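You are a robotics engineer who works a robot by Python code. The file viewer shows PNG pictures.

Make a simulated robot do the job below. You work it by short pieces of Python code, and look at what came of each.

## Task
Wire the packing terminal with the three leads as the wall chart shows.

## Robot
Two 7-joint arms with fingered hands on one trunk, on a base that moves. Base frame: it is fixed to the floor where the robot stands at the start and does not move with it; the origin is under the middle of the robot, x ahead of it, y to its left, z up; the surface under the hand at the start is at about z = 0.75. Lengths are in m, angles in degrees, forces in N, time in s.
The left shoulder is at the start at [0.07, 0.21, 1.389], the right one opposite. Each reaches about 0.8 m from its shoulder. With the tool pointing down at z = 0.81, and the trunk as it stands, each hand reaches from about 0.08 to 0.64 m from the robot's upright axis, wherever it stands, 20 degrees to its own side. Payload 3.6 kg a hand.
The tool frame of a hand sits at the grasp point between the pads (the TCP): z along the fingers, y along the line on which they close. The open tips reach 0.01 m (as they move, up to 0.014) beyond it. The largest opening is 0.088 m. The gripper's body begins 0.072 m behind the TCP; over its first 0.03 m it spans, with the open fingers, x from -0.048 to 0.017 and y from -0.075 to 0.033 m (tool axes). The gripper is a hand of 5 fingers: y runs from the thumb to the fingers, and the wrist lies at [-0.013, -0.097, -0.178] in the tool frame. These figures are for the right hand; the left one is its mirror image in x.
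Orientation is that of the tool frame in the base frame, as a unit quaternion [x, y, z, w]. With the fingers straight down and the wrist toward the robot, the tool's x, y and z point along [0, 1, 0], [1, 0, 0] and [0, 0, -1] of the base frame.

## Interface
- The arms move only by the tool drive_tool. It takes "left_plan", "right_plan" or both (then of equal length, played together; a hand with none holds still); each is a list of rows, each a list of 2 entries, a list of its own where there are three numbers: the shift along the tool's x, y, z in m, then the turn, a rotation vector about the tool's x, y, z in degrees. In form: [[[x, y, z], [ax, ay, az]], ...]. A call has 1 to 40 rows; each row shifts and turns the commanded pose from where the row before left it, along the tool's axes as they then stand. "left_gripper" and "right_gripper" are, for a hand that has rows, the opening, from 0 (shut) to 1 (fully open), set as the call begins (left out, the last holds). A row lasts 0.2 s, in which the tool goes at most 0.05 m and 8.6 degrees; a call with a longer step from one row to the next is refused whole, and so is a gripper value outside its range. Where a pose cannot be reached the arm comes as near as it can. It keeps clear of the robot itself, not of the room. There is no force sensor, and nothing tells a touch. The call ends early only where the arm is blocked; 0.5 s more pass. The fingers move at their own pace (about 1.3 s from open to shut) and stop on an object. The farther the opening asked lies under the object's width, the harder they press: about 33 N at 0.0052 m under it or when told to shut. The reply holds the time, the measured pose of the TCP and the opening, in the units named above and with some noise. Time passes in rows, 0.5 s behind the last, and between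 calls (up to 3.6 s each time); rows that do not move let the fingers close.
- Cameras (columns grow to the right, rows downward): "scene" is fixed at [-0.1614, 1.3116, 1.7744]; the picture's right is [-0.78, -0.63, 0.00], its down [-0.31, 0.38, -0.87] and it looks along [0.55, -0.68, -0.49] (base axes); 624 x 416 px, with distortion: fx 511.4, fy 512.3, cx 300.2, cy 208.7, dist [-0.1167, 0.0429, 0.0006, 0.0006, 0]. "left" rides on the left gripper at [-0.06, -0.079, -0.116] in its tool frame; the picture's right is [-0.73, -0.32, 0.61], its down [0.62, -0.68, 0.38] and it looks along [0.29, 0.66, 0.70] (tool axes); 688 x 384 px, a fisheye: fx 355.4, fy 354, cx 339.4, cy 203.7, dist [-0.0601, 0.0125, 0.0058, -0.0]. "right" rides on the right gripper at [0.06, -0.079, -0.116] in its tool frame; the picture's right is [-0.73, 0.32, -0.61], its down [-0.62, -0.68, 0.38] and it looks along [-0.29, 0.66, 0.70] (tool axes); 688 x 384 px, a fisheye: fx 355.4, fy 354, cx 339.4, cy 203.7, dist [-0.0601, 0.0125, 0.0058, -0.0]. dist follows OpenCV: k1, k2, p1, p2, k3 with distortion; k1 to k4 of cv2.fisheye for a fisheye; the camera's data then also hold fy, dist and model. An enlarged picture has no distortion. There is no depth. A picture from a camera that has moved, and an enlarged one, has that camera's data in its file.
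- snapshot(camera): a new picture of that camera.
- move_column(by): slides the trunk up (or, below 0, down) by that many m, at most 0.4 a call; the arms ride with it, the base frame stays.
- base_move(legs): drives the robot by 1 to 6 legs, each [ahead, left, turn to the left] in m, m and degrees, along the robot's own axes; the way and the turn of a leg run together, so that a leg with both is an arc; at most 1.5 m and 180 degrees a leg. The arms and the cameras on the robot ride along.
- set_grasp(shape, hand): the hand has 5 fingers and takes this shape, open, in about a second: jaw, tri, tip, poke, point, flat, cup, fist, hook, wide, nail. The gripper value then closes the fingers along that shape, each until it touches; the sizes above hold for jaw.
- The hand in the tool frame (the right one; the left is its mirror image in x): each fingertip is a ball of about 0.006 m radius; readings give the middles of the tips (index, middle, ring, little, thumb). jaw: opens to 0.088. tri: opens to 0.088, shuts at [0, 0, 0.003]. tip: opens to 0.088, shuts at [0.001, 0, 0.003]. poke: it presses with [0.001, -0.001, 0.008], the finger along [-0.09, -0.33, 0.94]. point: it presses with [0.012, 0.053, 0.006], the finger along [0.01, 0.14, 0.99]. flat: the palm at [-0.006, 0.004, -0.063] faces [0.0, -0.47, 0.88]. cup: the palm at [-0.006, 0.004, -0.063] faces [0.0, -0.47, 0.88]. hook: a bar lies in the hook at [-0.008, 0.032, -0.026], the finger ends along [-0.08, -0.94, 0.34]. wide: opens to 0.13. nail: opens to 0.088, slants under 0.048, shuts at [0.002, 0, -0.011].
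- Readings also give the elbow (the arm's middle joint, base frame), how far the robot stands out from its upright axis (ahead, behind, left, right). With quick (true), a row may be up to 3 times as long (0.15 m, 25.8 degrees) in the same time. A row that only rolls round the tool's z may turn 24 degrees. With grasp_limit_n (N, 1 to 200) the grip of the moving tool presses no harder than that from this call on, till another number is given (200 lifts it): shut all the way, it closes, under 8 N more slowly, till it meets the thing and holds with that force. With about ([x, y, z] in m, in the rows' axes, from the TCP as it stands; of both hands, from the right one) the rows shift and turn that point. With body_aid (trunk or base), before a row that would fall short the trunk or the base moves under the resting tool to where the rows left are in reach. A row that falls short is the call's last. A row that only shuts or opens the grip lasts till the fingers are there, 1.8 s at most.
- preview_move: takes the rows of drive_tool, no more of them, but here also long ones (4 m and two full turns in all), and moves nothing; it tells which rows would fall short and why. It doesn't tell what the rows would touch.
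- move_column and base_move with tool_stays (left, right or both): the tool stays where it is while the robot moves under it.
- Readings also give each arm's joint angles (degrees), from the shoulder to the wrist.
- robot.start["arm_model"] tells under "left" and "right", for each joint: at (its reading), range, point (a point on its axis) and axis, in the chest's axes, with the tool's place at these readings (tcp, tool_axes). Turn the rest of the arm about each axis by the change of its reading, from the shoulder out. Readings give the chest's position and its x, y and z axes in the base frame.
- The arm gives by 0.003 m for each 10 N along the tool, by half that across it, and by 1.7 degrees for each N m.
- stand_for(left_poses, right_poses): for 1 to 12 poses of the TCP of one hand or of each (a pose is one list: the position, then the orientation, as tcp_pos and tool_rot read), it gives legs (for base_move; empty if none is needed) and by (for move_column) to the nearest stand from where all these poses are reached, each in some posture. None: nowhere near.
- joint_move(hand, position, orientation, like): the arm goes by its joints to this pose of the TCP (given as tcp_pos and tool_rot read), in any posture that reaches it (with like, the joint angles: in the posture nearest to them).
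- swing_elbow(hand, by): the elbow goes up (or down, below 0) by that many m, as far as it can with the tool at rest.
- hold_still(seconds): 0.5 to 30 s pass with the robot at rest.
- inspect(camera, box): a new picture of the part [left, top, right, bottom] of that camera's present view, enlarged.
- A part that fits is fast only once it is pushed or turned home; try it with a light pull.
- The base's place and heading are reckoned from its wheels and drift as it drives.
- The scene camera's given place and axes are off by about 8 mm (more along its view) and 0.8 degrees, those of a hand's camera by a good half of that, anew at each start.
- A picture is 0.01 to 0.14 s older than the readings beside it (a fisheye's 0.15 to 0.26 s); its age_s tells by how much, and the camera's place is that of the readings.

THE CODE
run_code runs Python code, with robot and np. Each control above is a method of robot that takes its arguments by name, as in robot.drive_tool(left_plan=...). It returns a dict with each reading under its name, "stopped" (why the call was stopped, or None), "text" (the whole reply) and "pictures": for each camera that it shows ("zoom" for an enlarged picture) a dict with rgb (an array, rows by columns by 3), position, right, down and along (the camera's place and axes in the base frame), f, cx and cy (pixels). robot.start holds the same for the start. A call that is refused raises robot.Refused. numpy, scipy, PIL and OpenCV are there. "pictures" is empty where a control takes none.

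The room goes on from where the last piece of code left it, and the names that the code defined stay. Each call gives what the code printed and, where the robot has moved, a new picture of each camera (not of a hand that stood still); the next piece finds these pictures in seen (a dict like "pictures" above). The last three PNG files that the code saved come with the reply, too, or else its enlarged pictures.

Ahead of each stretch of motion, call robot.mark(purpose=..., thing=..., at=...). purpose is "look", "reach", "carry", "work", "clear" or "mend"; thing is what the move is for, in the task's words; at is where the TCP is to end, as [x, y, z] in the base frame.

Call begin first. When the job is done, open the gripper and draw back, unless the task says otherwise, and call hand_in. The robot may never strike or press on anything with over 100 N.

Request:
begin()

```text
The code runs in /workdir/runs/start0.
t: 0.0
left_tcp_pos: [0.4719, 0.3199, 1.1019]
left_tool_rot: [0.707, 0.707, 0.0, 0.0]
left_width: 0.0875
left_shape: jaw
left_fingertips: [[-0.0045, 0.0484, 0.002], [0.0086, 0.0501, 0.0033], [0.0235, 0.0501, 0.0002], [0.0359, 0.0482, -0.0159], [0.0, -0.0501, 0.0019]]
left_joint angles: [18.2, 70.7, -30.1, 121.7, 43.3, -62.9, 45.7]
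left_elbow: [0.1279, 0.493, 1.286]
right_tcp_pos: [0.5364, -0.1627, 1.0383]
right_tool_rot: [0.707, 0.707, 0.0, -0.001]
right_width: 0.0875
right_shape: jaw
right_fingertips: [[0.0043, 0.049, 0.0019], [-0.0085, 0.0503, 0.003], [-0.0233, 0.0505, -0.0002], [-0.0371, 0.0482, -0.0162], [-0.0001, -0.0496, 0.0009]]
right_joint angles: [21.7, 24.7, -29.1, 106.0, 13.1, -80.2, 33.2]
right_elbow: [0.1981, -0.3258, 1.1349]
trunk travel left (down, up): [-0.925, 0.015]
robot x, y, heading: [-0.0, 0.0013, 0.0]
stands out: [0.6, 0.267, 0.571, 0.398]
chest position: [0.0042, 0.0012, 1.3889]
chest axes: [[1.0, 0.0, -0.0022], [0.0, 1.0, -0.0008], [0.0022, 0.0008, 1.0]]
at 0 s; pictures: scene, right, left
```

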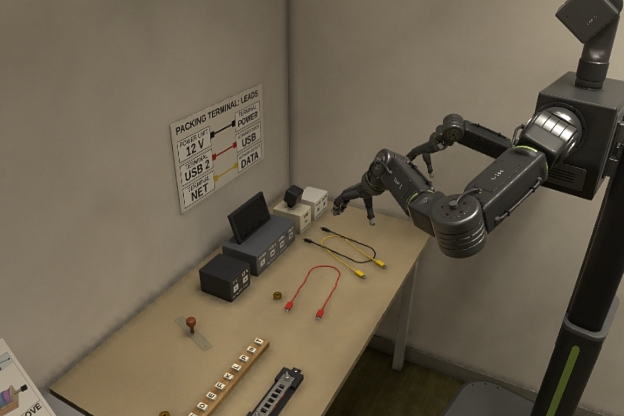

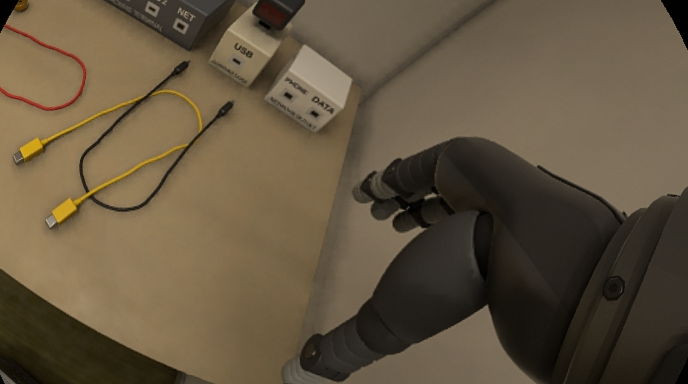

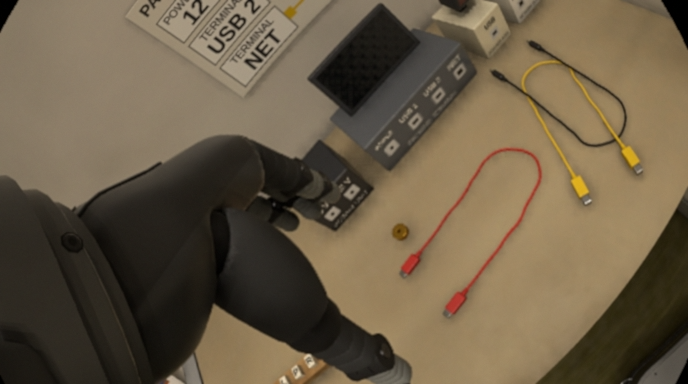

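```python
from PIL import Image
print(robot.start.keys())
for k,v in robot.start['pictures'].items():
    print(k,{a:b for a,b in v.items() if a!='rgb'})
def zoom(cam,box,name):
    r=robot.inspect(camera=cam,box=box)
    p=r['pictures']['zoom']
    Image.fromarray(p['rgb']).save(name)
    return p
z1=zoom('scene',[160,75,280,220],'z1.png')
z2=zoom('scene',[190,175,340,310],'z2.png')
z3=zoom('scene',[270,210,400,330],'z3.png')
print({a:b for a,b in z1.items() if a!='rgb'}, z1['rgb'].shape)
print(robot.start['arm_model'])
```

```text
dict_keys(['stopped', 'text', 't', 'left_tcp_pos', 'left_tool_rot', 'left_width', 'left_shape', 'left_fingertips', 'left_joint angles', 'left_elbow', 'right_tcp_pos', 'right_tool_rot', 'right_width', 'right_shape', 'right_fingertips', 'right_joint angles', 'right_elbow', 'trunk travel left (down, up)', 'robot x, y, heading', 'stands out', 'chest position', 'chest axes', 'pictures', 'arm_model'])
scene {'position': array([-0.1614,  1.3116,  1.7744]), 'right': array([-0.7753, -0.6316,  0.    ]), 'down': array([-0.3085,  0.3788, -0.8726]), 'along': array([ 0.5511, -0.6765, -0.4885]), 'f': 511.4, 'cx': 300.2, 'cy': 208.7, 'fy': 512.3, 'dist': array([-0.1167,  0.0429,  0.0006,  0.0006,  0.    ]), 'model': 'radial', 'age_s': 0.041}
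right {'position': array([ 0.4581, -0.1041,  1.1556]), 'right': array([ 0.3236, -0.7259,  0.6069]), 'down': array([-0.6826, -0.6234, -0.3815]), 'along': array([ 0.6553, -0.2908, -0.6972]), 'f': 355.4, 'cx': 339.4, 'cy': 203.7, 'fy': 354.0, 'dist': array([-0.0601,  0.0125,  0.0058, -0.    ]), 'model': 'fisheye', 'age_s': 0.176}
left {'position': array([0.3932, 0.2595, 1.2183]), 'right': array([-0.324 , -0.7263, -0.6062]), 'down': array([-0.6814,  0.6237, -0.383 ]), 'along': array([ 0.6563,  0.289 , -0.697 ]), 'f': 355.4, 'cx': 339.4, 'cy': 203.7, 'fy': 354.0, 'dist': array([-0.0601,  0.0125,  0.0058, -0.    ]), 'model': 'fisheye', 'age_s': 0.219}
{'position': array([-0.1614,  1.3116,  1.7744]), 'right': array([-0.7753, -0.6316,  0.    ]), 'down': array([-0.3085,  0.3788, -0.8726]), 'along': array([ 0.5511, -0.6765, -0.4885]), 'f': 1437.6, 'cx': 540.7, 'cy': 381.9, 'age_s': 0.041} (414, 624, 3)
{'left': {'at': [18.17, 70.68, -30.08, 121.68, 43.26, -62.95, 45.65], 'range': [[-66.0, 170.0], [-23.0, 147.0], [-147.0, 147.0], [2.0, 144.0], [-164.0, 164.0], [-81.0, 81.0], [-172.0, 172.0]], 'point': [[0.067, 0.1413, 0.0004], [0.067, 0.2092, 0.0005], [0.0765, 0.2961, -0.0284], [0.1271, 0.494, -0.1008], [0.2163, 0.4555, -0.1101], [0.369, 0.3294, -0.1074], [0.4022, 0.3294, -0.1512]], 'axis': [[0.0, -1.0, -0.0008], [0.9494, -0.0002, 0.314], [-0.1039, -0.9439, 0.3133], [-0.2195, -0.2855, -0.9329], [-0.7709, 0.6368, -0.0135], [-0.5696, -0.6988, -0.4328], [-0.6044, -0.0007, 0.7967]], 'slides': [False, False, False, False, False, False, False], 'tcp': [0.4665, 0.3169, -0.2849], 'tool_axes': [[-0.0001, 1.0, 0.0008], [1.0, 0.0001, 0.0033], [0.0033, 0.0008, -1.0]]}, 'right': {'at': [21.7, 24.71, -29.12, 105.98, 13.09, -80.22, 33.24], 'range': [[-66.0, 170.0], [-23.0, 147.0], [-147.0, 147.0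], [2.0, 144.0], [-164.0, 164.0], [-81.0, 81.0], [-172.0, 172.0]], 'point': [[0.067, -0.1434, 0.0002], [0.067, -0.2114, 0.0001], [0.0981, -0.2498, -0.0775], [0.1964, -0.3266, -0.2547], [0.2837, -0.2844, -0.2434], [0.4341, -0.1775, -0.1714], [0.4673, -0.1775, -0.2152]], 'axis': [[0.0, -1.0, -0.0008], [-0.9283, 0.0003, -0.3718], [0.3377, -0.4174, -0.8436], [0.3159, -0.794, 0.5193], [0.7593, 0.5398, 0.3633], [0.4366, -0.8367, 0.3306], [0.6045, 0.0006, -0.7966]], 'slides': [False, False, False, False, False, False, False], 'tcp': [0.5316, -0.1648, -0.3489], 'tool_axes': [[0.0001, 1.0, 0.0008], [1.0, -0.0001, 0.0033], [0.0033, 0.0008, -1.0]]}}
at 0 s; pictures: z1.png, z2.png, z3.png
```

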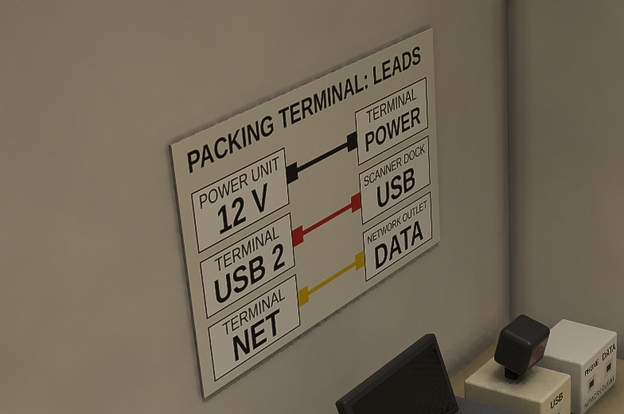

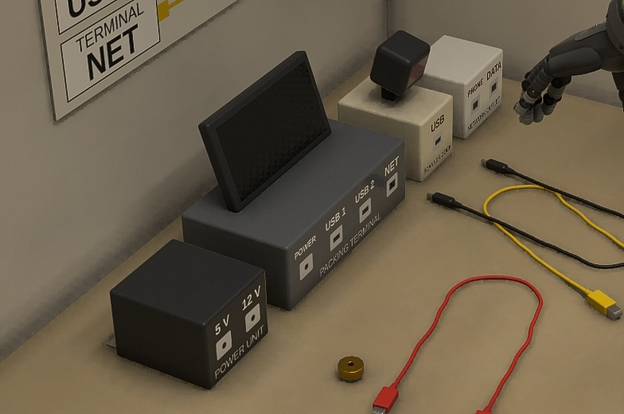

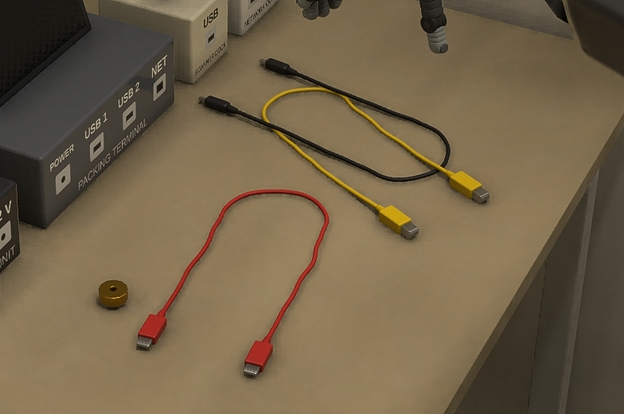

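```python
zl1=zoom('left',[370,40,490,170],'z1.png')
zl2=zoom('left',[380,230,490,330],'z2.png')
zl3=zoom('left',[550,130,660,220],'z3.png')
print({a:b for a,b in zl1.items() if a!='rgb'}, zl1['rgb'].shape)
```

```text
{'position': array([0.3932, 0.2595, 1.2183]), 'right': array([-0.324 , -0.7263, -0.6062]), 'down': array([-0.6814,  0.6237, -0.383 ]), 'along': array([ 0.6563,  0.289 , -0.697 ]), 'f': 1512.7, 'cx': -103.2, 'cy': 832.5, 'age_s': 0.219} (688, 688, 3)
at 0 s; pictures: z1.png, z2.png, z3.png
```

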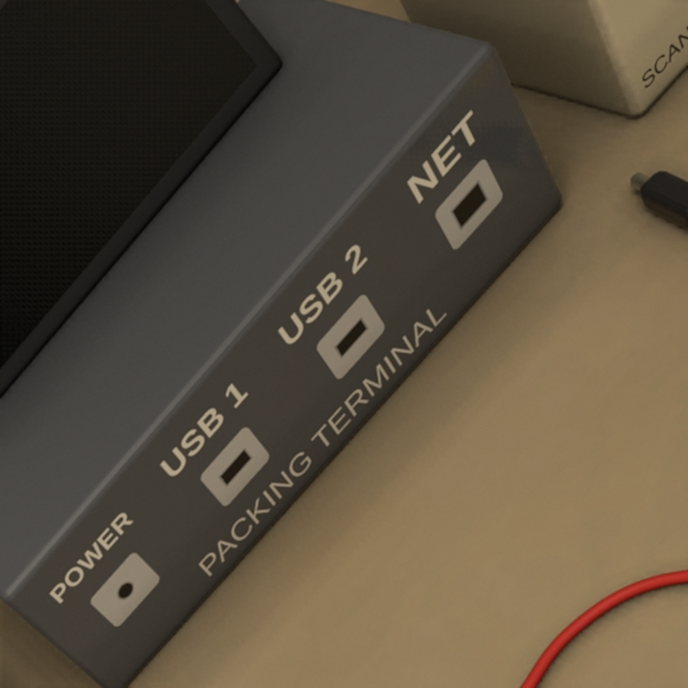

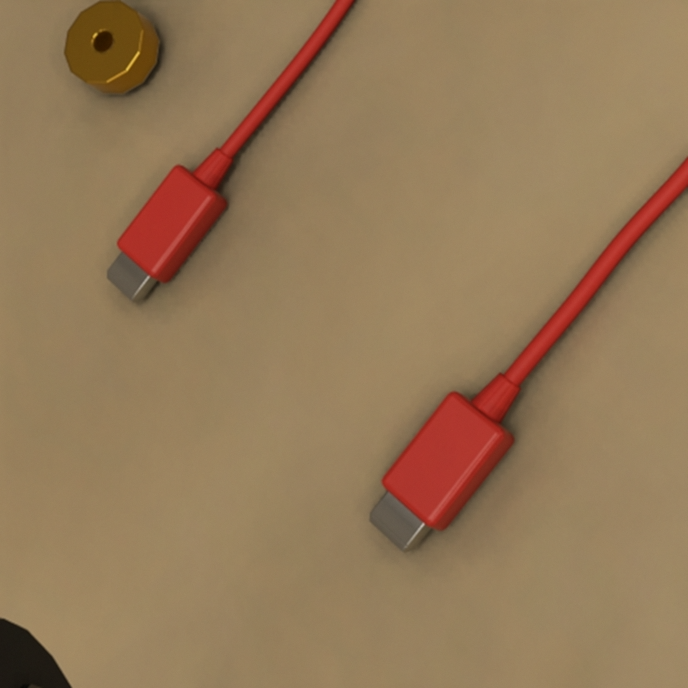

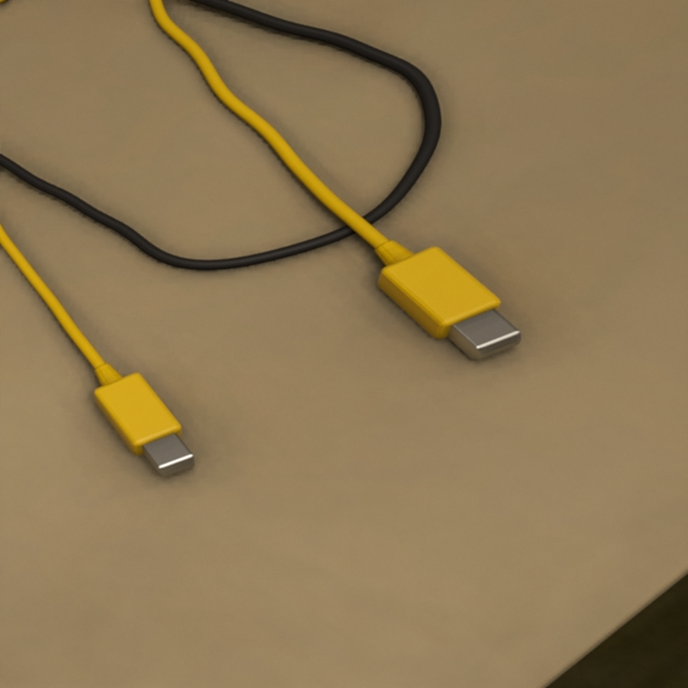

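```python
zr1=zoom('right',[200,20,360,140],'z1.png')
zr2=zoom('right',[140,0,250,125],'z2.png')
zr3=zoom('right',[0,125,110,240],'z3.png')
```

```text
at 0 s; pictures: z1.png, z2.png, z3.png
```

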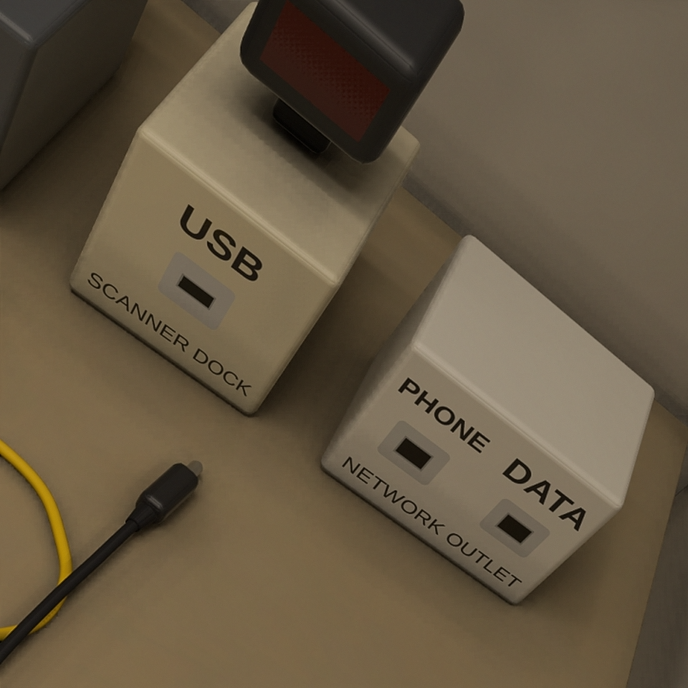

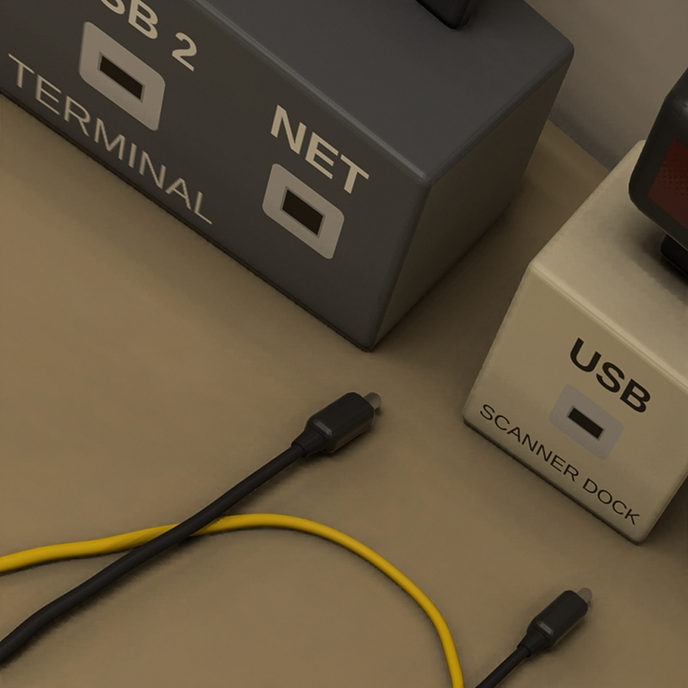

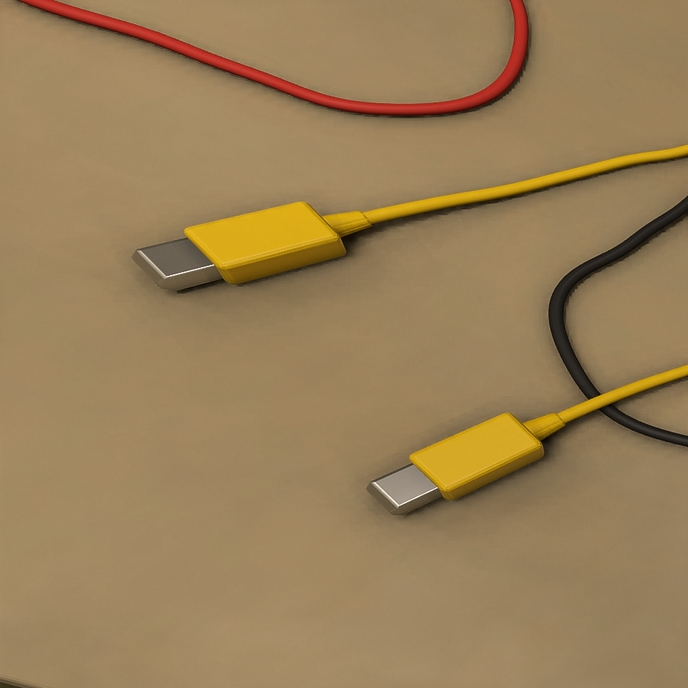

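```python
import cv2, pickle, os
from scipy.spatial.transform import Rotation as Ro
from scipy.optimize import least_squares
np.set_printoptions(precision=4,suppress=True,linewidth=160)
def Rcam(p):
    M=np.array([p['right'],p['down'],p['along']],float).T
    u,s,vt=np.linalg.svd(M); return u@vt
def normpt(p,uv):
    uv=np.array(uv,float)
    fy=p.get('fy',p['f'])
    K=np.array([[p['f'],0,p['cx']],[0,fy,p['cy']],[0,0,1.]])
    m=p.get('model')
    if m=='fisheye':
        n=cv2.fisheye.undistortPoints(uv.reshape(1,1,2),K,np.array(p['dist'],float)).ravel()
    elif m=='radial':
        n=cv2.undistortPoints(uv.reshape(1,1,2),K,np.array(p['dist'],float)).ravel()
    else:
        n=np.array([(uv[0]-p['cx'])/p['f'],(uv[1]-p['cy'])/fy])
    return np.array([n[0],n[1],1.])
def ray(p,uv):
    d=Rcam(p)@normpt(p,uv); return np.array(p['position'],float),d/np.linalg.norm(d)
def proj(p,X):
    X=np.atleast_2d(np.array(X,float))
    c=(X-p['position'])@Rcam(p)
    fy=p.get('fy',p['f'])
    K=np.array([[p['f'],0,p['cx']],[0,fy,p['cy']],[0,0,1.]])
    m=p.get('model')
    if m=='fisheye':
        r=np.hypot(c[:,0],c[:,1]); th=np.arctan2(r,c[:,2]); k=p['dist']
        td=th*(1+k[0]*th**2+k[1]*th**4+k[2]*th**6+k[3]*th**8)
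        o=np.stack([p['f']*td*c[:,0]/r+p['cx'],fy*td*c[:,1]/r+p['cy']],1)
    elif m=='radial':
        o=cv2.projectPoints(c.reshape(-1,1,3),np.zeros(3),np.zeros(3),K,np.array(p['dist'],float))[0].reshape(-1,2)
    else:
        o=np.stack([p['f']*c[:,0]/c[:,2]+p['cx'],fy*c[:,1]/c[:,2]+p['cy']],1)
    return o[0] if len(o)==1 else o
def tri(obs):
    A=np.zeros((3,3));b=np.zeros(3);rs=[]
    for p,uv in obs:
        o,d=ray(p,uv);P=np.eye(3)-np.outer(d,d);A+=P;b+=P@o;rs.append((o,P))
    X=np.linalg.solve(A,b)
    return X,np.array([np.linalg.norm(P@(X-o)) for o,P in rs])
def onz(p,uv,z):
    o,d=ray(p,uv);return o+d*(z-o[2])/d[2]
S=robot.start['pictures']
print('NET',tri([(zl1,(468,204)),(zr2,(303,212)),(z2,(392,184))]))
print('USB2',tri([(zl1,(350,337)),(zr2,(121,75)),(z2,(365,210))]))
print('USB1',tri([(zl1,(235,466)),(z2,(336,238))]))
print('POWER',tri([(zl1,(125,590)),(z2,(306,267))]))
print('DOCK',tri([(zr1,(196,291)),(z2,(437,141))]))
print('DATA',tri([(zr1,(514,528)),(z2,(494,94))]))
print('term corner',tri([(zl1,(562,205)),(zr2,(370,350)),(z2,(404,199))]))
print('Y1 tip',tri([(zl3,(176,462)),(zr3,(150,265)),(z3,(411,232))]))
print('Y2 tip',tri([(zl3,(498,340)),(zr3,(384,494)),(z3,(483,195))]))
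print('R1 tip',tri([(zl2,(123,286)),(z3,(143,346))]))
print('R2 tip',tri([(zl2,(388,530)),(z3,(250,373))]))
print('B1 tip',tri([(zl1,(635,182)),(zr2,(378,400)),(z3,(200,100))]))
print('B2 tip',tri([(zr2,(590,595)),(z3,(261,62))]))
print('12V',tri([(S['left'],(352,192)),(z2,(253,316))]))
```

```text
NET (array([0.8579, 0.1191, 0.7893]), array([0.0057, 0.0095, 0.0044]))
USB2 (array([0.8465, 0.1811, 0.7892]), array([0.0056, 0.01  , 0.0047]))
USB1 (array([0.8298, 0.2452, 0.787 ]), array([0., 0.]))
POWER (array([0.8189, 0.3067, 0.7861]), array([0.0002, 0.0002]))
DOCK (array([0.8798, 0.0057, 0.7918]), array([0.0065, 0.0065]))
DATA (array([ 0.9062, -0.1463,  0.7882]), array([0.0101, 0.0101]))
term corner (array([0.8669, 0.0867, 0.7488]), array([0.0068, 0.0111, 0.0048]))
Y1 tip (array([0.5385, 0.1265, 0.7542]), array([0.0028, 0.0087, 0.0062]))
Y2 tip (array([0.5153, 0.0323, 0.7545]), array([0.0032, 0.0088, 0.0062]))
R1 tip (array([0.6301, 0.4107, 0.7503]), array([0.0025, 0.0025]))
R2 tip (array([0.5357, 0.3801, 0.7509]), array([0.0033, 0.0033]))
B1 tip (array([0.8451, 0.0679, 0.7529]), array([0.0059, 0.0107, 0.0055]))
B2 tip (array([ 0.8422, -0.0373,  0.7557]), array([0.0077, 0.0077]))
12V (array([0.8005, 0.4076, 0.7872]), array([0.0002, 0.0002]))
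at 0 s; pictures: none, as the robot has not moved
```

```python
for uv in [(431,236),(400,290),(323,415),(50,387),(352,205)]:
    print('scene',uv,onz(S['scene'],uv,0.75))
for uv in [(688,190),(600,300),(510,380)]:
    print('left',uv,onz(S['left'],uv,0.75))
for uv in [(0,268),(100,330),(175,368),(361,82),(330,215),(303,320)]:
    print('right',uv,onz(S['right'],uv,0.75))
print('leg',onz(S['scene'],(398,368),0.0))
zs4=zoom('scene',[300,290,624,416],'z1.png')
zr4=zoom('right',[60,60,230,220],'z2.png')
zl4=zoom('left',[300,140,410,250],'z3.png')
```

```text
scene (431, 236) [ 0.4792 -0.2555  0.75  ]
scene (400, 290) [0.4088 0.1042 0.75  ]
scene (323, 415) [0.3101 0.646  0.75  ]
scene (50, 387) [0.9013 1.0344 0.75  ]
scene (352, 205) [ 0.8471 -0.2675  0.75  ]
left (688, 190) [ 0.44   -0.0061  0.75  ]
left (600, 300) [0.4227 0.1951 0.75  ]
left (510, 380) [0.4079 0.3468 0.75  ]
right (0, 268) [0.4439 0.0492 0.75  ]
right (100, 330) [ 0.4719 -0.0869  0.75  ]
right (175, 368) [ 0.4871 -0.18    0.75  ]
right (361, 82) [ 1.1769 -0.1913  0.75  ]
right (330, 215) [ 0.8075 -0.2671  0.75  ]
right (303, 320) [ 0.6328 -0.2981  0.75  ]
leg [ 0.5434 -0.2671  0.    ]
at 0 s; pictures: z1.png, z2.png, z3.png
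```

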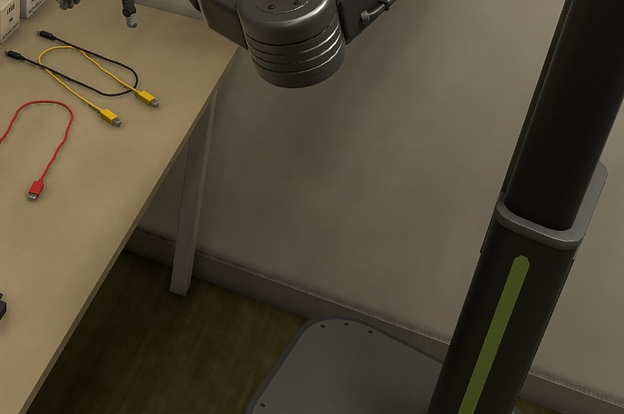

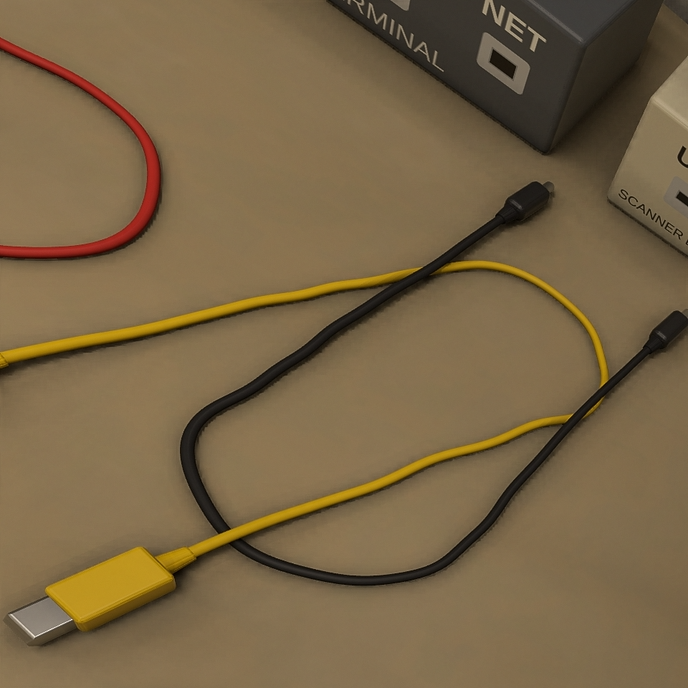

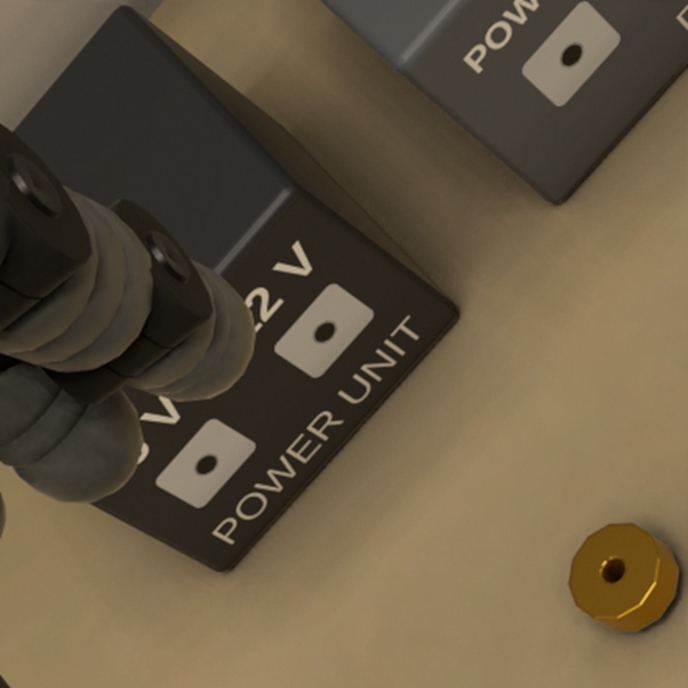

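```python
zs5=zoom('scene',[222,220,326,300],'z1.png')
zs6=zoom('scene',[270,180,374,250],'z2.png')
zs7=zoom('scene',[278,250,392,326],'z3.png')
for uv in [(135,250),(215,284),(290,313),(560,408)]:
    print('skirt',uv,onz(zs4,uv,0.0))
print('leg',onz(zs4,(178,294),0.0))
for uv in [(312,322),(365,318),(410,338),(250,405)]:
    print('base top', uv, onz(zs4,uv,0.25), onz(zs4,uv,0.3))
```

```text
skirt (135, 250) [ 0.707  -0.3142  0.    ]
skirt (215, 284) [ 0.488  -0.3405  0.    ]
skirt (290, 313) [ 0.3026 -0.3717  0.    ]
skirt (560, 408) [-0.2653 -0.4936 -0.    ]
leg [ 0.5437 -0.2528  0.    ]
base top (312, 322) [ 0.192  -0.1408  0.25  ] [ 0.1804 -0.0931  0.3   ]
base top (365, 318) [ 0.111  -0.2203  0.25  ] [ 0.1021 -0.17    0.3   ]
base top (410, 338) [ 0.0215 -0.227   0.25  ] [ 0.0155 -0.1765  0.3   ]
base top (250, 405) [0.2027 0.1217 0.25  ] [0.1907 0.1607 0.3   ]
at 0 s; pictures: z1.png, z2.png, z3.png
```

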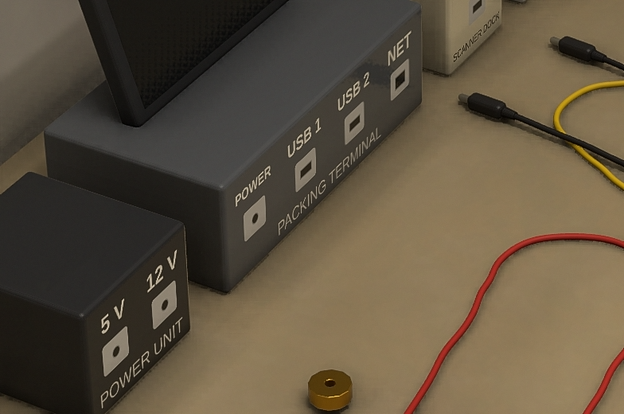

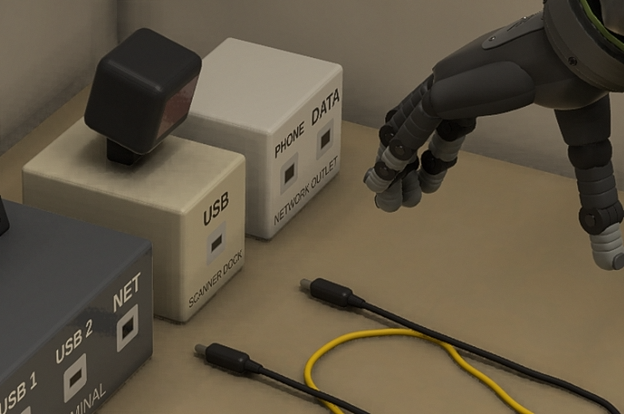

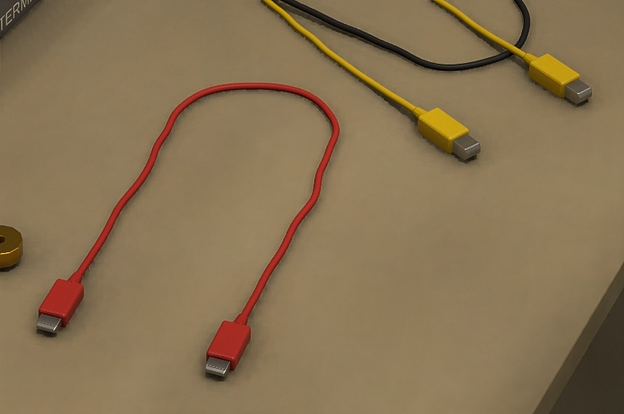

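```python
zl5=zoom('left',[450,0,560,95],'z1.png')
zl6=zoom('left',[490,30,640,160],'z2.png')
zr5=zoom('right',[0,0,110,115],'z3.png')
```

```text
at 0 s; pictures: z1.png, z2.png, z3.png
```

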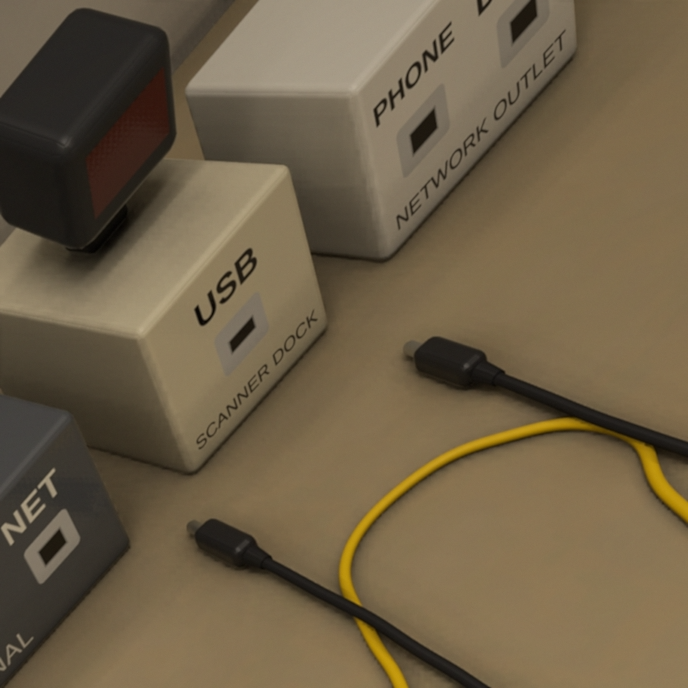

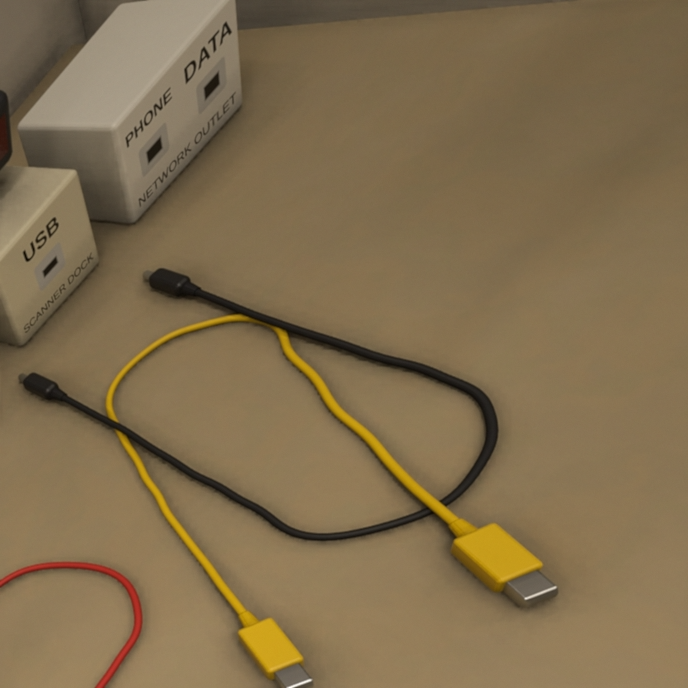

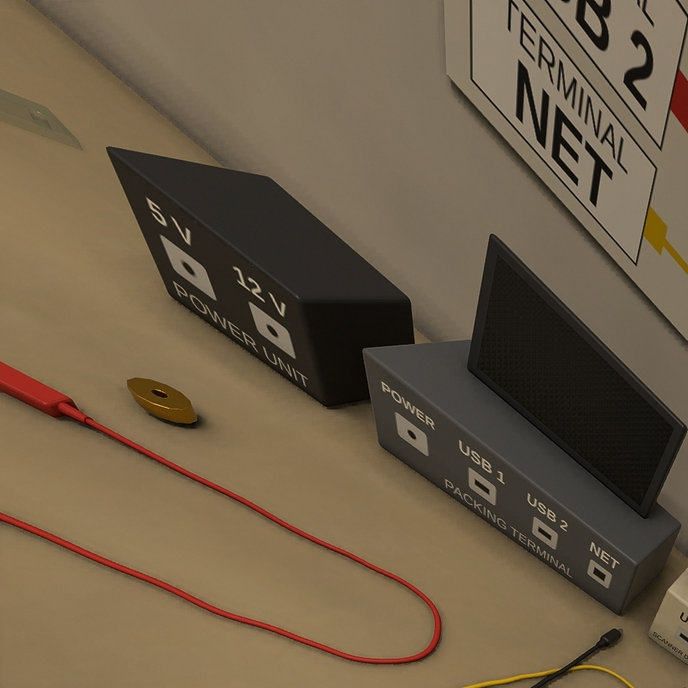

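```python
def hole(p,uv,r=22):
    g=p['rgb'].astype(float).mean(2); g=cv2.GaussianBlur(g,(0,0),0.8)
    u,v=int(round(uv[0])),int(round(uv[1]))
    y0,y1,x0,x1=max(v-r,0),min(v+r+1,g.shape[0]),max(u-r,0),min(u+r+1,g.shape[1])
    w=g[y0:y1,x0:x1]; lo=g[v-1:v+2,u-1:u+2].mean(); hi=np.percentile(w,80)
    m=(w<(lo+hi)/2).astype(np.uint8)
    n,lab=cv2.connectedComponents(m,connectivity=4)
    l=lab[v-y0,u-x0]; ys,xs=np.nonzero(lab==l)
    c=np.array([xs.mean()+x0,ys.mean()+y0])
    return c if np.linalg.norm(c-uv)<3 else np.array(uv,float)
cams={}
for n in 'z1 z2 z3 zs4 zs5 zs6 zs7'.split(): cams[n]='scene'
for n in 'zl1 zl2 zl3 zl4 zl5 zl6'.split(): cams[n]='left'
for n in 'zr1 zr2 zr3 zr4 zr5'.split(): cams[n]='right'
H={'NET':[('zl1',(468,204)),('zr2',(303,212)),('zs5',(399,79))],
'USB2':[('zl1',(350,337)),('zr2',(121,75)),('zs5',(355,123))],
'USB1':[('zl1',(235,466)),('zs5',(306,170)),('zr5',(482,487))],
'POWER':[('zl1',(125,590)),('zs5',(255,218)),('zr5',(412,434))],
'12V':[('zl4',(325,331)),('zs5',(165,305)),('zr5',(272,330))],
'5V':[('zl4',(206,464)),('zs5',(116,351)),('zr5',(188,268))],
'DOCK':[('zr1',(196,291)),('zl5',(242,333)),('zs6',(216,242))],
'PHONE':[('zr1',(413,454)),('zl5',(423,130)),('zs6',(289,173))],
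'DATA':[('zr1',(514,528)),('zl5',(523,21)),('zs6',(325,139))]}
F={k:[(n,hole(globals()[n],uv)) for n,uv in v] for k,v in H.items()}
F.update({'brass':[('zl4',(612,570)),('zs5',(330,383)),('zr5',(160,393))],
'Y1BL':[('zl3',(95,392)),('zr3',(304,202)),('zs7',(418,119))],
'Y1BR':[('zl3',(138,373)),('zr3',(341,238)),('zs7',(438,108))],
'Y1FL':[('zl3',(139,446)),('zr3',(185,228)),('zs7',(449,141))],
'Y1FR':[('zl3',(181,427)),('zr3',(220,269)),('zs7',(470,130))],
'Y2BL':[('zl3',(383,269)),('zr3',(507,413)),('zs7',(529,63))],
'Y2BR':[('zl3',(437,247)),('zr3',(541,443)),('zs7',(548,53))],
'Y2FL':[('zl3',(443,325)),('zr3',(411,457)),('zs7',(561,84))],
'Y2FR':[('zl3',(501,302)),('zr3',(444,490)),('zs7',(580,74))],
'termBR':[('zl1',(562,205)),('zr2',(370,350)),('zs6',(153,357))],
'termBL':[('zl4',(559,204)),('zs5',(226,293)),('zr5',(379,442))],
'dockBR':[('zl5',(327,329)),('zr1',(254,416)),('zs6',(244,266))],
'dockBL':[('zl5',(193,473)),('zr1',(70,288)),('zs6',(185,323))],
'dockTL':[('zl5',(138,334)),('zr1',(139,132)),('zs6',(183,211))],
'dockTR':[('zl5',(287,166)),('zr1',(335,281)),('zs6',(244,156))],
'B1tip':[('zl5',(190,527)),('zr2',(379,399)),('zs6',(196,350))],
'B2tip':[('zl5',(406,349)),('zr2',(590,594)),('zs6',(302,285))],
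'B1boot':[('zl5',(267,563)),('zr2',(298,449)),('zs6',(261,369))],
'B2boot':[('zl5',(500,379)),('zr2',(524,650)),('zs6',(364,304))],
})
def adj(p,x):
    q=dict(p); R=Ro.from_rotvec(x[3:6]).as_matrix()@Rcam(p)
    q['position']=np.array(p['position'])+x[:3]; q['right'],q['down'],q['along']=R.T
    return q
names=list(F); ci={'scene':0,'left':1,'right':2}
X0=np.array([tri([(globals()[n],uv) for n,uv in F[k]])[0] for k in names])
def res(x):
    r=[]
    for i,k in enumerate(names):
        for n,uv in F[k]:
            c=ci[cams[n]]; q=adj(globals()[n],x[6*c:6*c+6])
            r+=list((proj(q,x[18+3*i:21+3*i])-uv)/(0.7 if k in H else 2.0))
    for c,s in enumerate([1,0.55,0.55]):
        r+=list(x[6*c:6*c+3]/(0.005*s))+list(x[6*c+3:6*c+6]/np.radians(0.5*s))
    return np.array(r)
sol=least_squares(res,np.r_[np.zeros(18),X0.ravel()],x_scale=0.001)
x=sol.x; print(np.sqrt(np.mean(sol.fun**2)))
for c in ci: print(c,x[6*ci[c]:6*ci[c]+3],np.degrees(x[6*ci[c]+3:6*ci[c]+6]))
P0={k:x[18+3*i:21+3*i].copy() for i,k in enumerate(names)}
for k in names: print(k,P0[k])
A0={c:x[6*ci[c]:6*ci[c]+6].copy() for c in ci}
```

```text
0.5041388082127598
scene [0.0042 0.0019 0.0016] [ 0.133  -0.0994  0.1662]
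left [ 0.0008 -0.001   0.0016] [ 0.0923 -0.5219  0.299 ]
right [-0.0021  0.0005 -0.0021] [-0.3061  0.3357  0.0653]
NET [0.8677 0.1211 0.7832]
USB2 [0.8556 0.1835 0.7834]
USB1 [0.8433 0.2471 0.7838]
POWER [0.8315 0.3095 0.7839]
12V [0.8117 0.4124 0.7837]
5V [0.802  0.4639 0.7838]
DOCK [0.8891 0.0068 0.7832]
PHONE [ 0.9085 -0.0956  0.7832]
DATA [ 0.9188 -0.1494  0.783 ]
brass [0.7044 0.381  0.7575]
Y1BL [0.5838 0.1243 0.7535]
Y1BR [0.5802 0.1084 0.7539]
Y1FL [0.5557 0.131  0.7543]
Y1FR [0.5516 0.1159 0.7546]
Y2BL [0.5605 0.0308 0.755 ]
Y2BR [0.557  0.0154 0.7556]
Y2FL [0.5329 0.037  0.7537]
Y2FR [0.5289 0.0221 0.755 ]
termBR [0.8771 0.088  0.7423]
termBL [0.8265 0.3427 0.7451]
dockBR [ 0.9008 -0.0348  0.7419]
dockBL [0.8832 0.0474 0.7441]
dockTL [0.8835 0.048  0.8262]
dockTR [ 0.8977 -0.0329  0.8277]
B1tip [0.8563 0.0689 0.7464]
B2tip [ 0.8533 -0.0364  0.7455]
B1boot [0.8056 0.0666 0.7507]
B2boot [ 0.8021 -0.0363  0.7502]
at 0 s; pictures: none, as the robot has not moved
```

```python
def ortho(p,z,x0,x1,y0,y1,res_=0.001,grid=0.05):
    xs=np.arange(x1,x0,-res_); ys=np.arange(y1,y0,-res_)
    Xg,Yg=np.meshgrid(xs,ys,indexing='ij')
    uv=proj(p,np.stack([Xg.ravel(),Yg.ravel(),np.full(Xg.size,z)],1)).reshape(len(xs),len(ys),2).astype(np.float32)
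    im=cv2.remap(p['rgb'],uv[...,0],uv[...,1],cv2.INTER_CUBIC)
    if grid:
        for gx in np.arange(np.ceil(x0/grid)*grid,x1,grid):
            r=int(round((x1-gx)/res_)); cv2.line(im,(0,r),(12,r),(255,255,255),1); cv2.putText(im,'%.3f'%gx,(14,r+4),0,0.35,(255,255,255))
        for gy in np.arange(np.ceil(y0/grid)*grid,y1,grid):
            c=int(round((y1-gy)/res_)); cv2.line(im,(c,0),(c,12),(255,255,255),1); cv2.putText(im,'%.3f'%gy,(c-16,24),0,0.35,(255,255,255))
    return im
SL=adj(S['left'],A0['left']); SS=adj(S['scene'],A0['scene']); SR=adj(S['right'],A0['right'])
Image.fromarray(ortho(SL,0.746,0.38,1.0,-0.25,0.55)).save('o1.png')
a=adj(zl2,A0['left'])
for n,pts in {'R1':[(178,166),(227,202),(119,242),(166,279)],'R2':[(455,393),(512,435),(383,481),(441,527)]}.items():
    print(n,[onz(a,u,0.753) for u in pts])
for uv in [(688,190),(600,300),(510,380)]: print('edge',onz(SL,uv,0.743))
a=adj(zl6,A0['left'])
bl=[(63,397),(120,428),(200,477),(260,512),(290,533),(330,537),(400,522),(445,500),(480,465),(492,425),(475,390),(420,368),(370,357),(280,323),(200,293)]
Pb=np.array([onz(a,u,0.746) for u in bl]); print('black',np.linalg.norm(np.diff(Pb,axis=0),axis=1).sum()); print(Pb)
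ye=[(244,613),(200,555),(165,505),(120,435),(110,405),(125,372),(170,338),(240,318),(278,330),(290,355),(320,385),(335,410),(368,437),(400,475),(450,518)]
Py=np.array([onz(a,u,0.746) for u in ye]); print('yellow',np.linalg.norm(np.diff(Py,axis=0),axis=1).sum()); print(Py)
a=adj(zs5,A0['scene'])
print('screen', tri([(adj(zr5,A0['right']),(493,234)),(adj(z2,A0['scene']),(200,126))]), tri([(adj(zr5,A0['right']),(469,366)),(adj(z2,A0['scene']),(236,211))]), tri([(adj(zr5,A0['right']),(686,428)),(adj(z2,A0['scene']),(305,52))]))
print('scanner',tri([(adj(zr1,A0['right']),(245,60)),(adj(zl5,A0['left']),(83,245))]))
print('term top',tri([(adj(zr2,A0['right']),(429,182)),(adj(zl1,A0['left']),(493,47))]))
```

```text
R1 [array([0.6582, 0.3816, 0.753 ]), array([0.6402, 0.3746, 0.753 ]), array([0.6498, 0.4079, 0.753 ]), array([0.632 , 0.4009, 0.753 ])]
R2 [array([0.5626, 0.3499, 0.753 ]), array([0.547 , 0.3438, 0.753 ]), array([0.5543, 0.3769, 0.753 ]), array([0.5379, 0.3704, 0.753 ])]
edge [ 0.4475 -0.0111  0.743 ]
edge [0.4288 0.1938 0.743 ]
edge [0.4129 0.3483 0.743 ]
black 0.5106359040470089
[[ 0.811   0.0649  0.746 ]
 [ 0.7545  0.0627  0.746 ]
 [ 0.6841  0.0629  0.746 ]
 [ 0.6401  0.0622  0.746 ]
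 [ 0.6184  0.0635  0.746 ]
 [ 0.6029  0.0545  0.746 ]
 [ 0.5878  0.0307  0.746 ]
 [ 0.5842  0.0111  0.746 ]
 [ 0.5893 -0.0115  0.746 ]
 [ 0.6034 -0.0316  0.746 ]
 [ 0.6249 -0.0446  0.746 ]
 [ 0.655  -0.0449  0.746 ]
 [ 0.6801 -0.0406  0.746 ]
 [ 0.7402 -0.0398  0.746 ]
 [ 0.8037 -0.0387  0.746 ]]
yellow 0.4902574049477744
[[ 0.5945  0.1121  0.746 ]
 [ 0.6401  0.1003  0.746 ]
 [ 0.6831  0.0879  0.746 ]
 [ 0.7497  0.0666  0.746 ]
 [ 0.7763  0.0532  0.746 ]
 [ 0.7913  0.0294  0.746 ]
 [ 0.7892 -0.0039  0.746 ]
 [ 0.7639 -0.0334  0.746 ]
 [ 0.7368 -0.0354  0.746 ]
 [ 0.7158 -0.0244  0.746 ]
 [ 0.6853 -0.0155  0.746 ]
 [ 0.6655 -0.0063  0.746 ]
 [ 0.639  -0.0006  0.746 ]
 [ 0.6095  0.0098  0.746 ]
 [ 0.5749  0.0177  0.746 ]]
screen (array([0.954 , 0.3381, 0.9301]), array([0.0001, 0.0001])) (array([0.9171, 0.3288, 0.8314]), array([0.0006, 0.0006])) (array([0.9852, 0.1385, 0.9309]), array([0.001, 0.001]))
scanner (array([0.9231, 0.0395, 0.8521]), array([0.0004, 0.0004]))
term top (array([0.8764, 0.0878, 0.8259]), array([0.0008, 0.0008]))
at 0 s; pictures: o1.png
```

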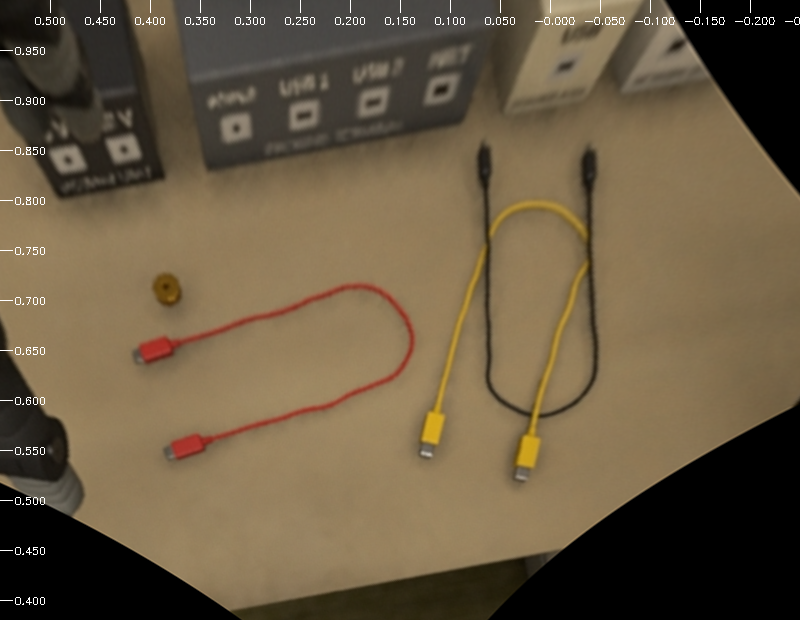

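```python
zb1=zoom('right',[160,45,205,90],'z1.png')
zb2=zoom('scene',[296,218,340,250],'z2.png')
zb3=zoom('scene',[278,294,334,328],'z3.png')
print(zb1['f'],zb2['f'],zb3['f'])
```

```text
2566.5 6603.5 5662.5
at 0 s; pictures: z1.png, z2.png, z3.png
```

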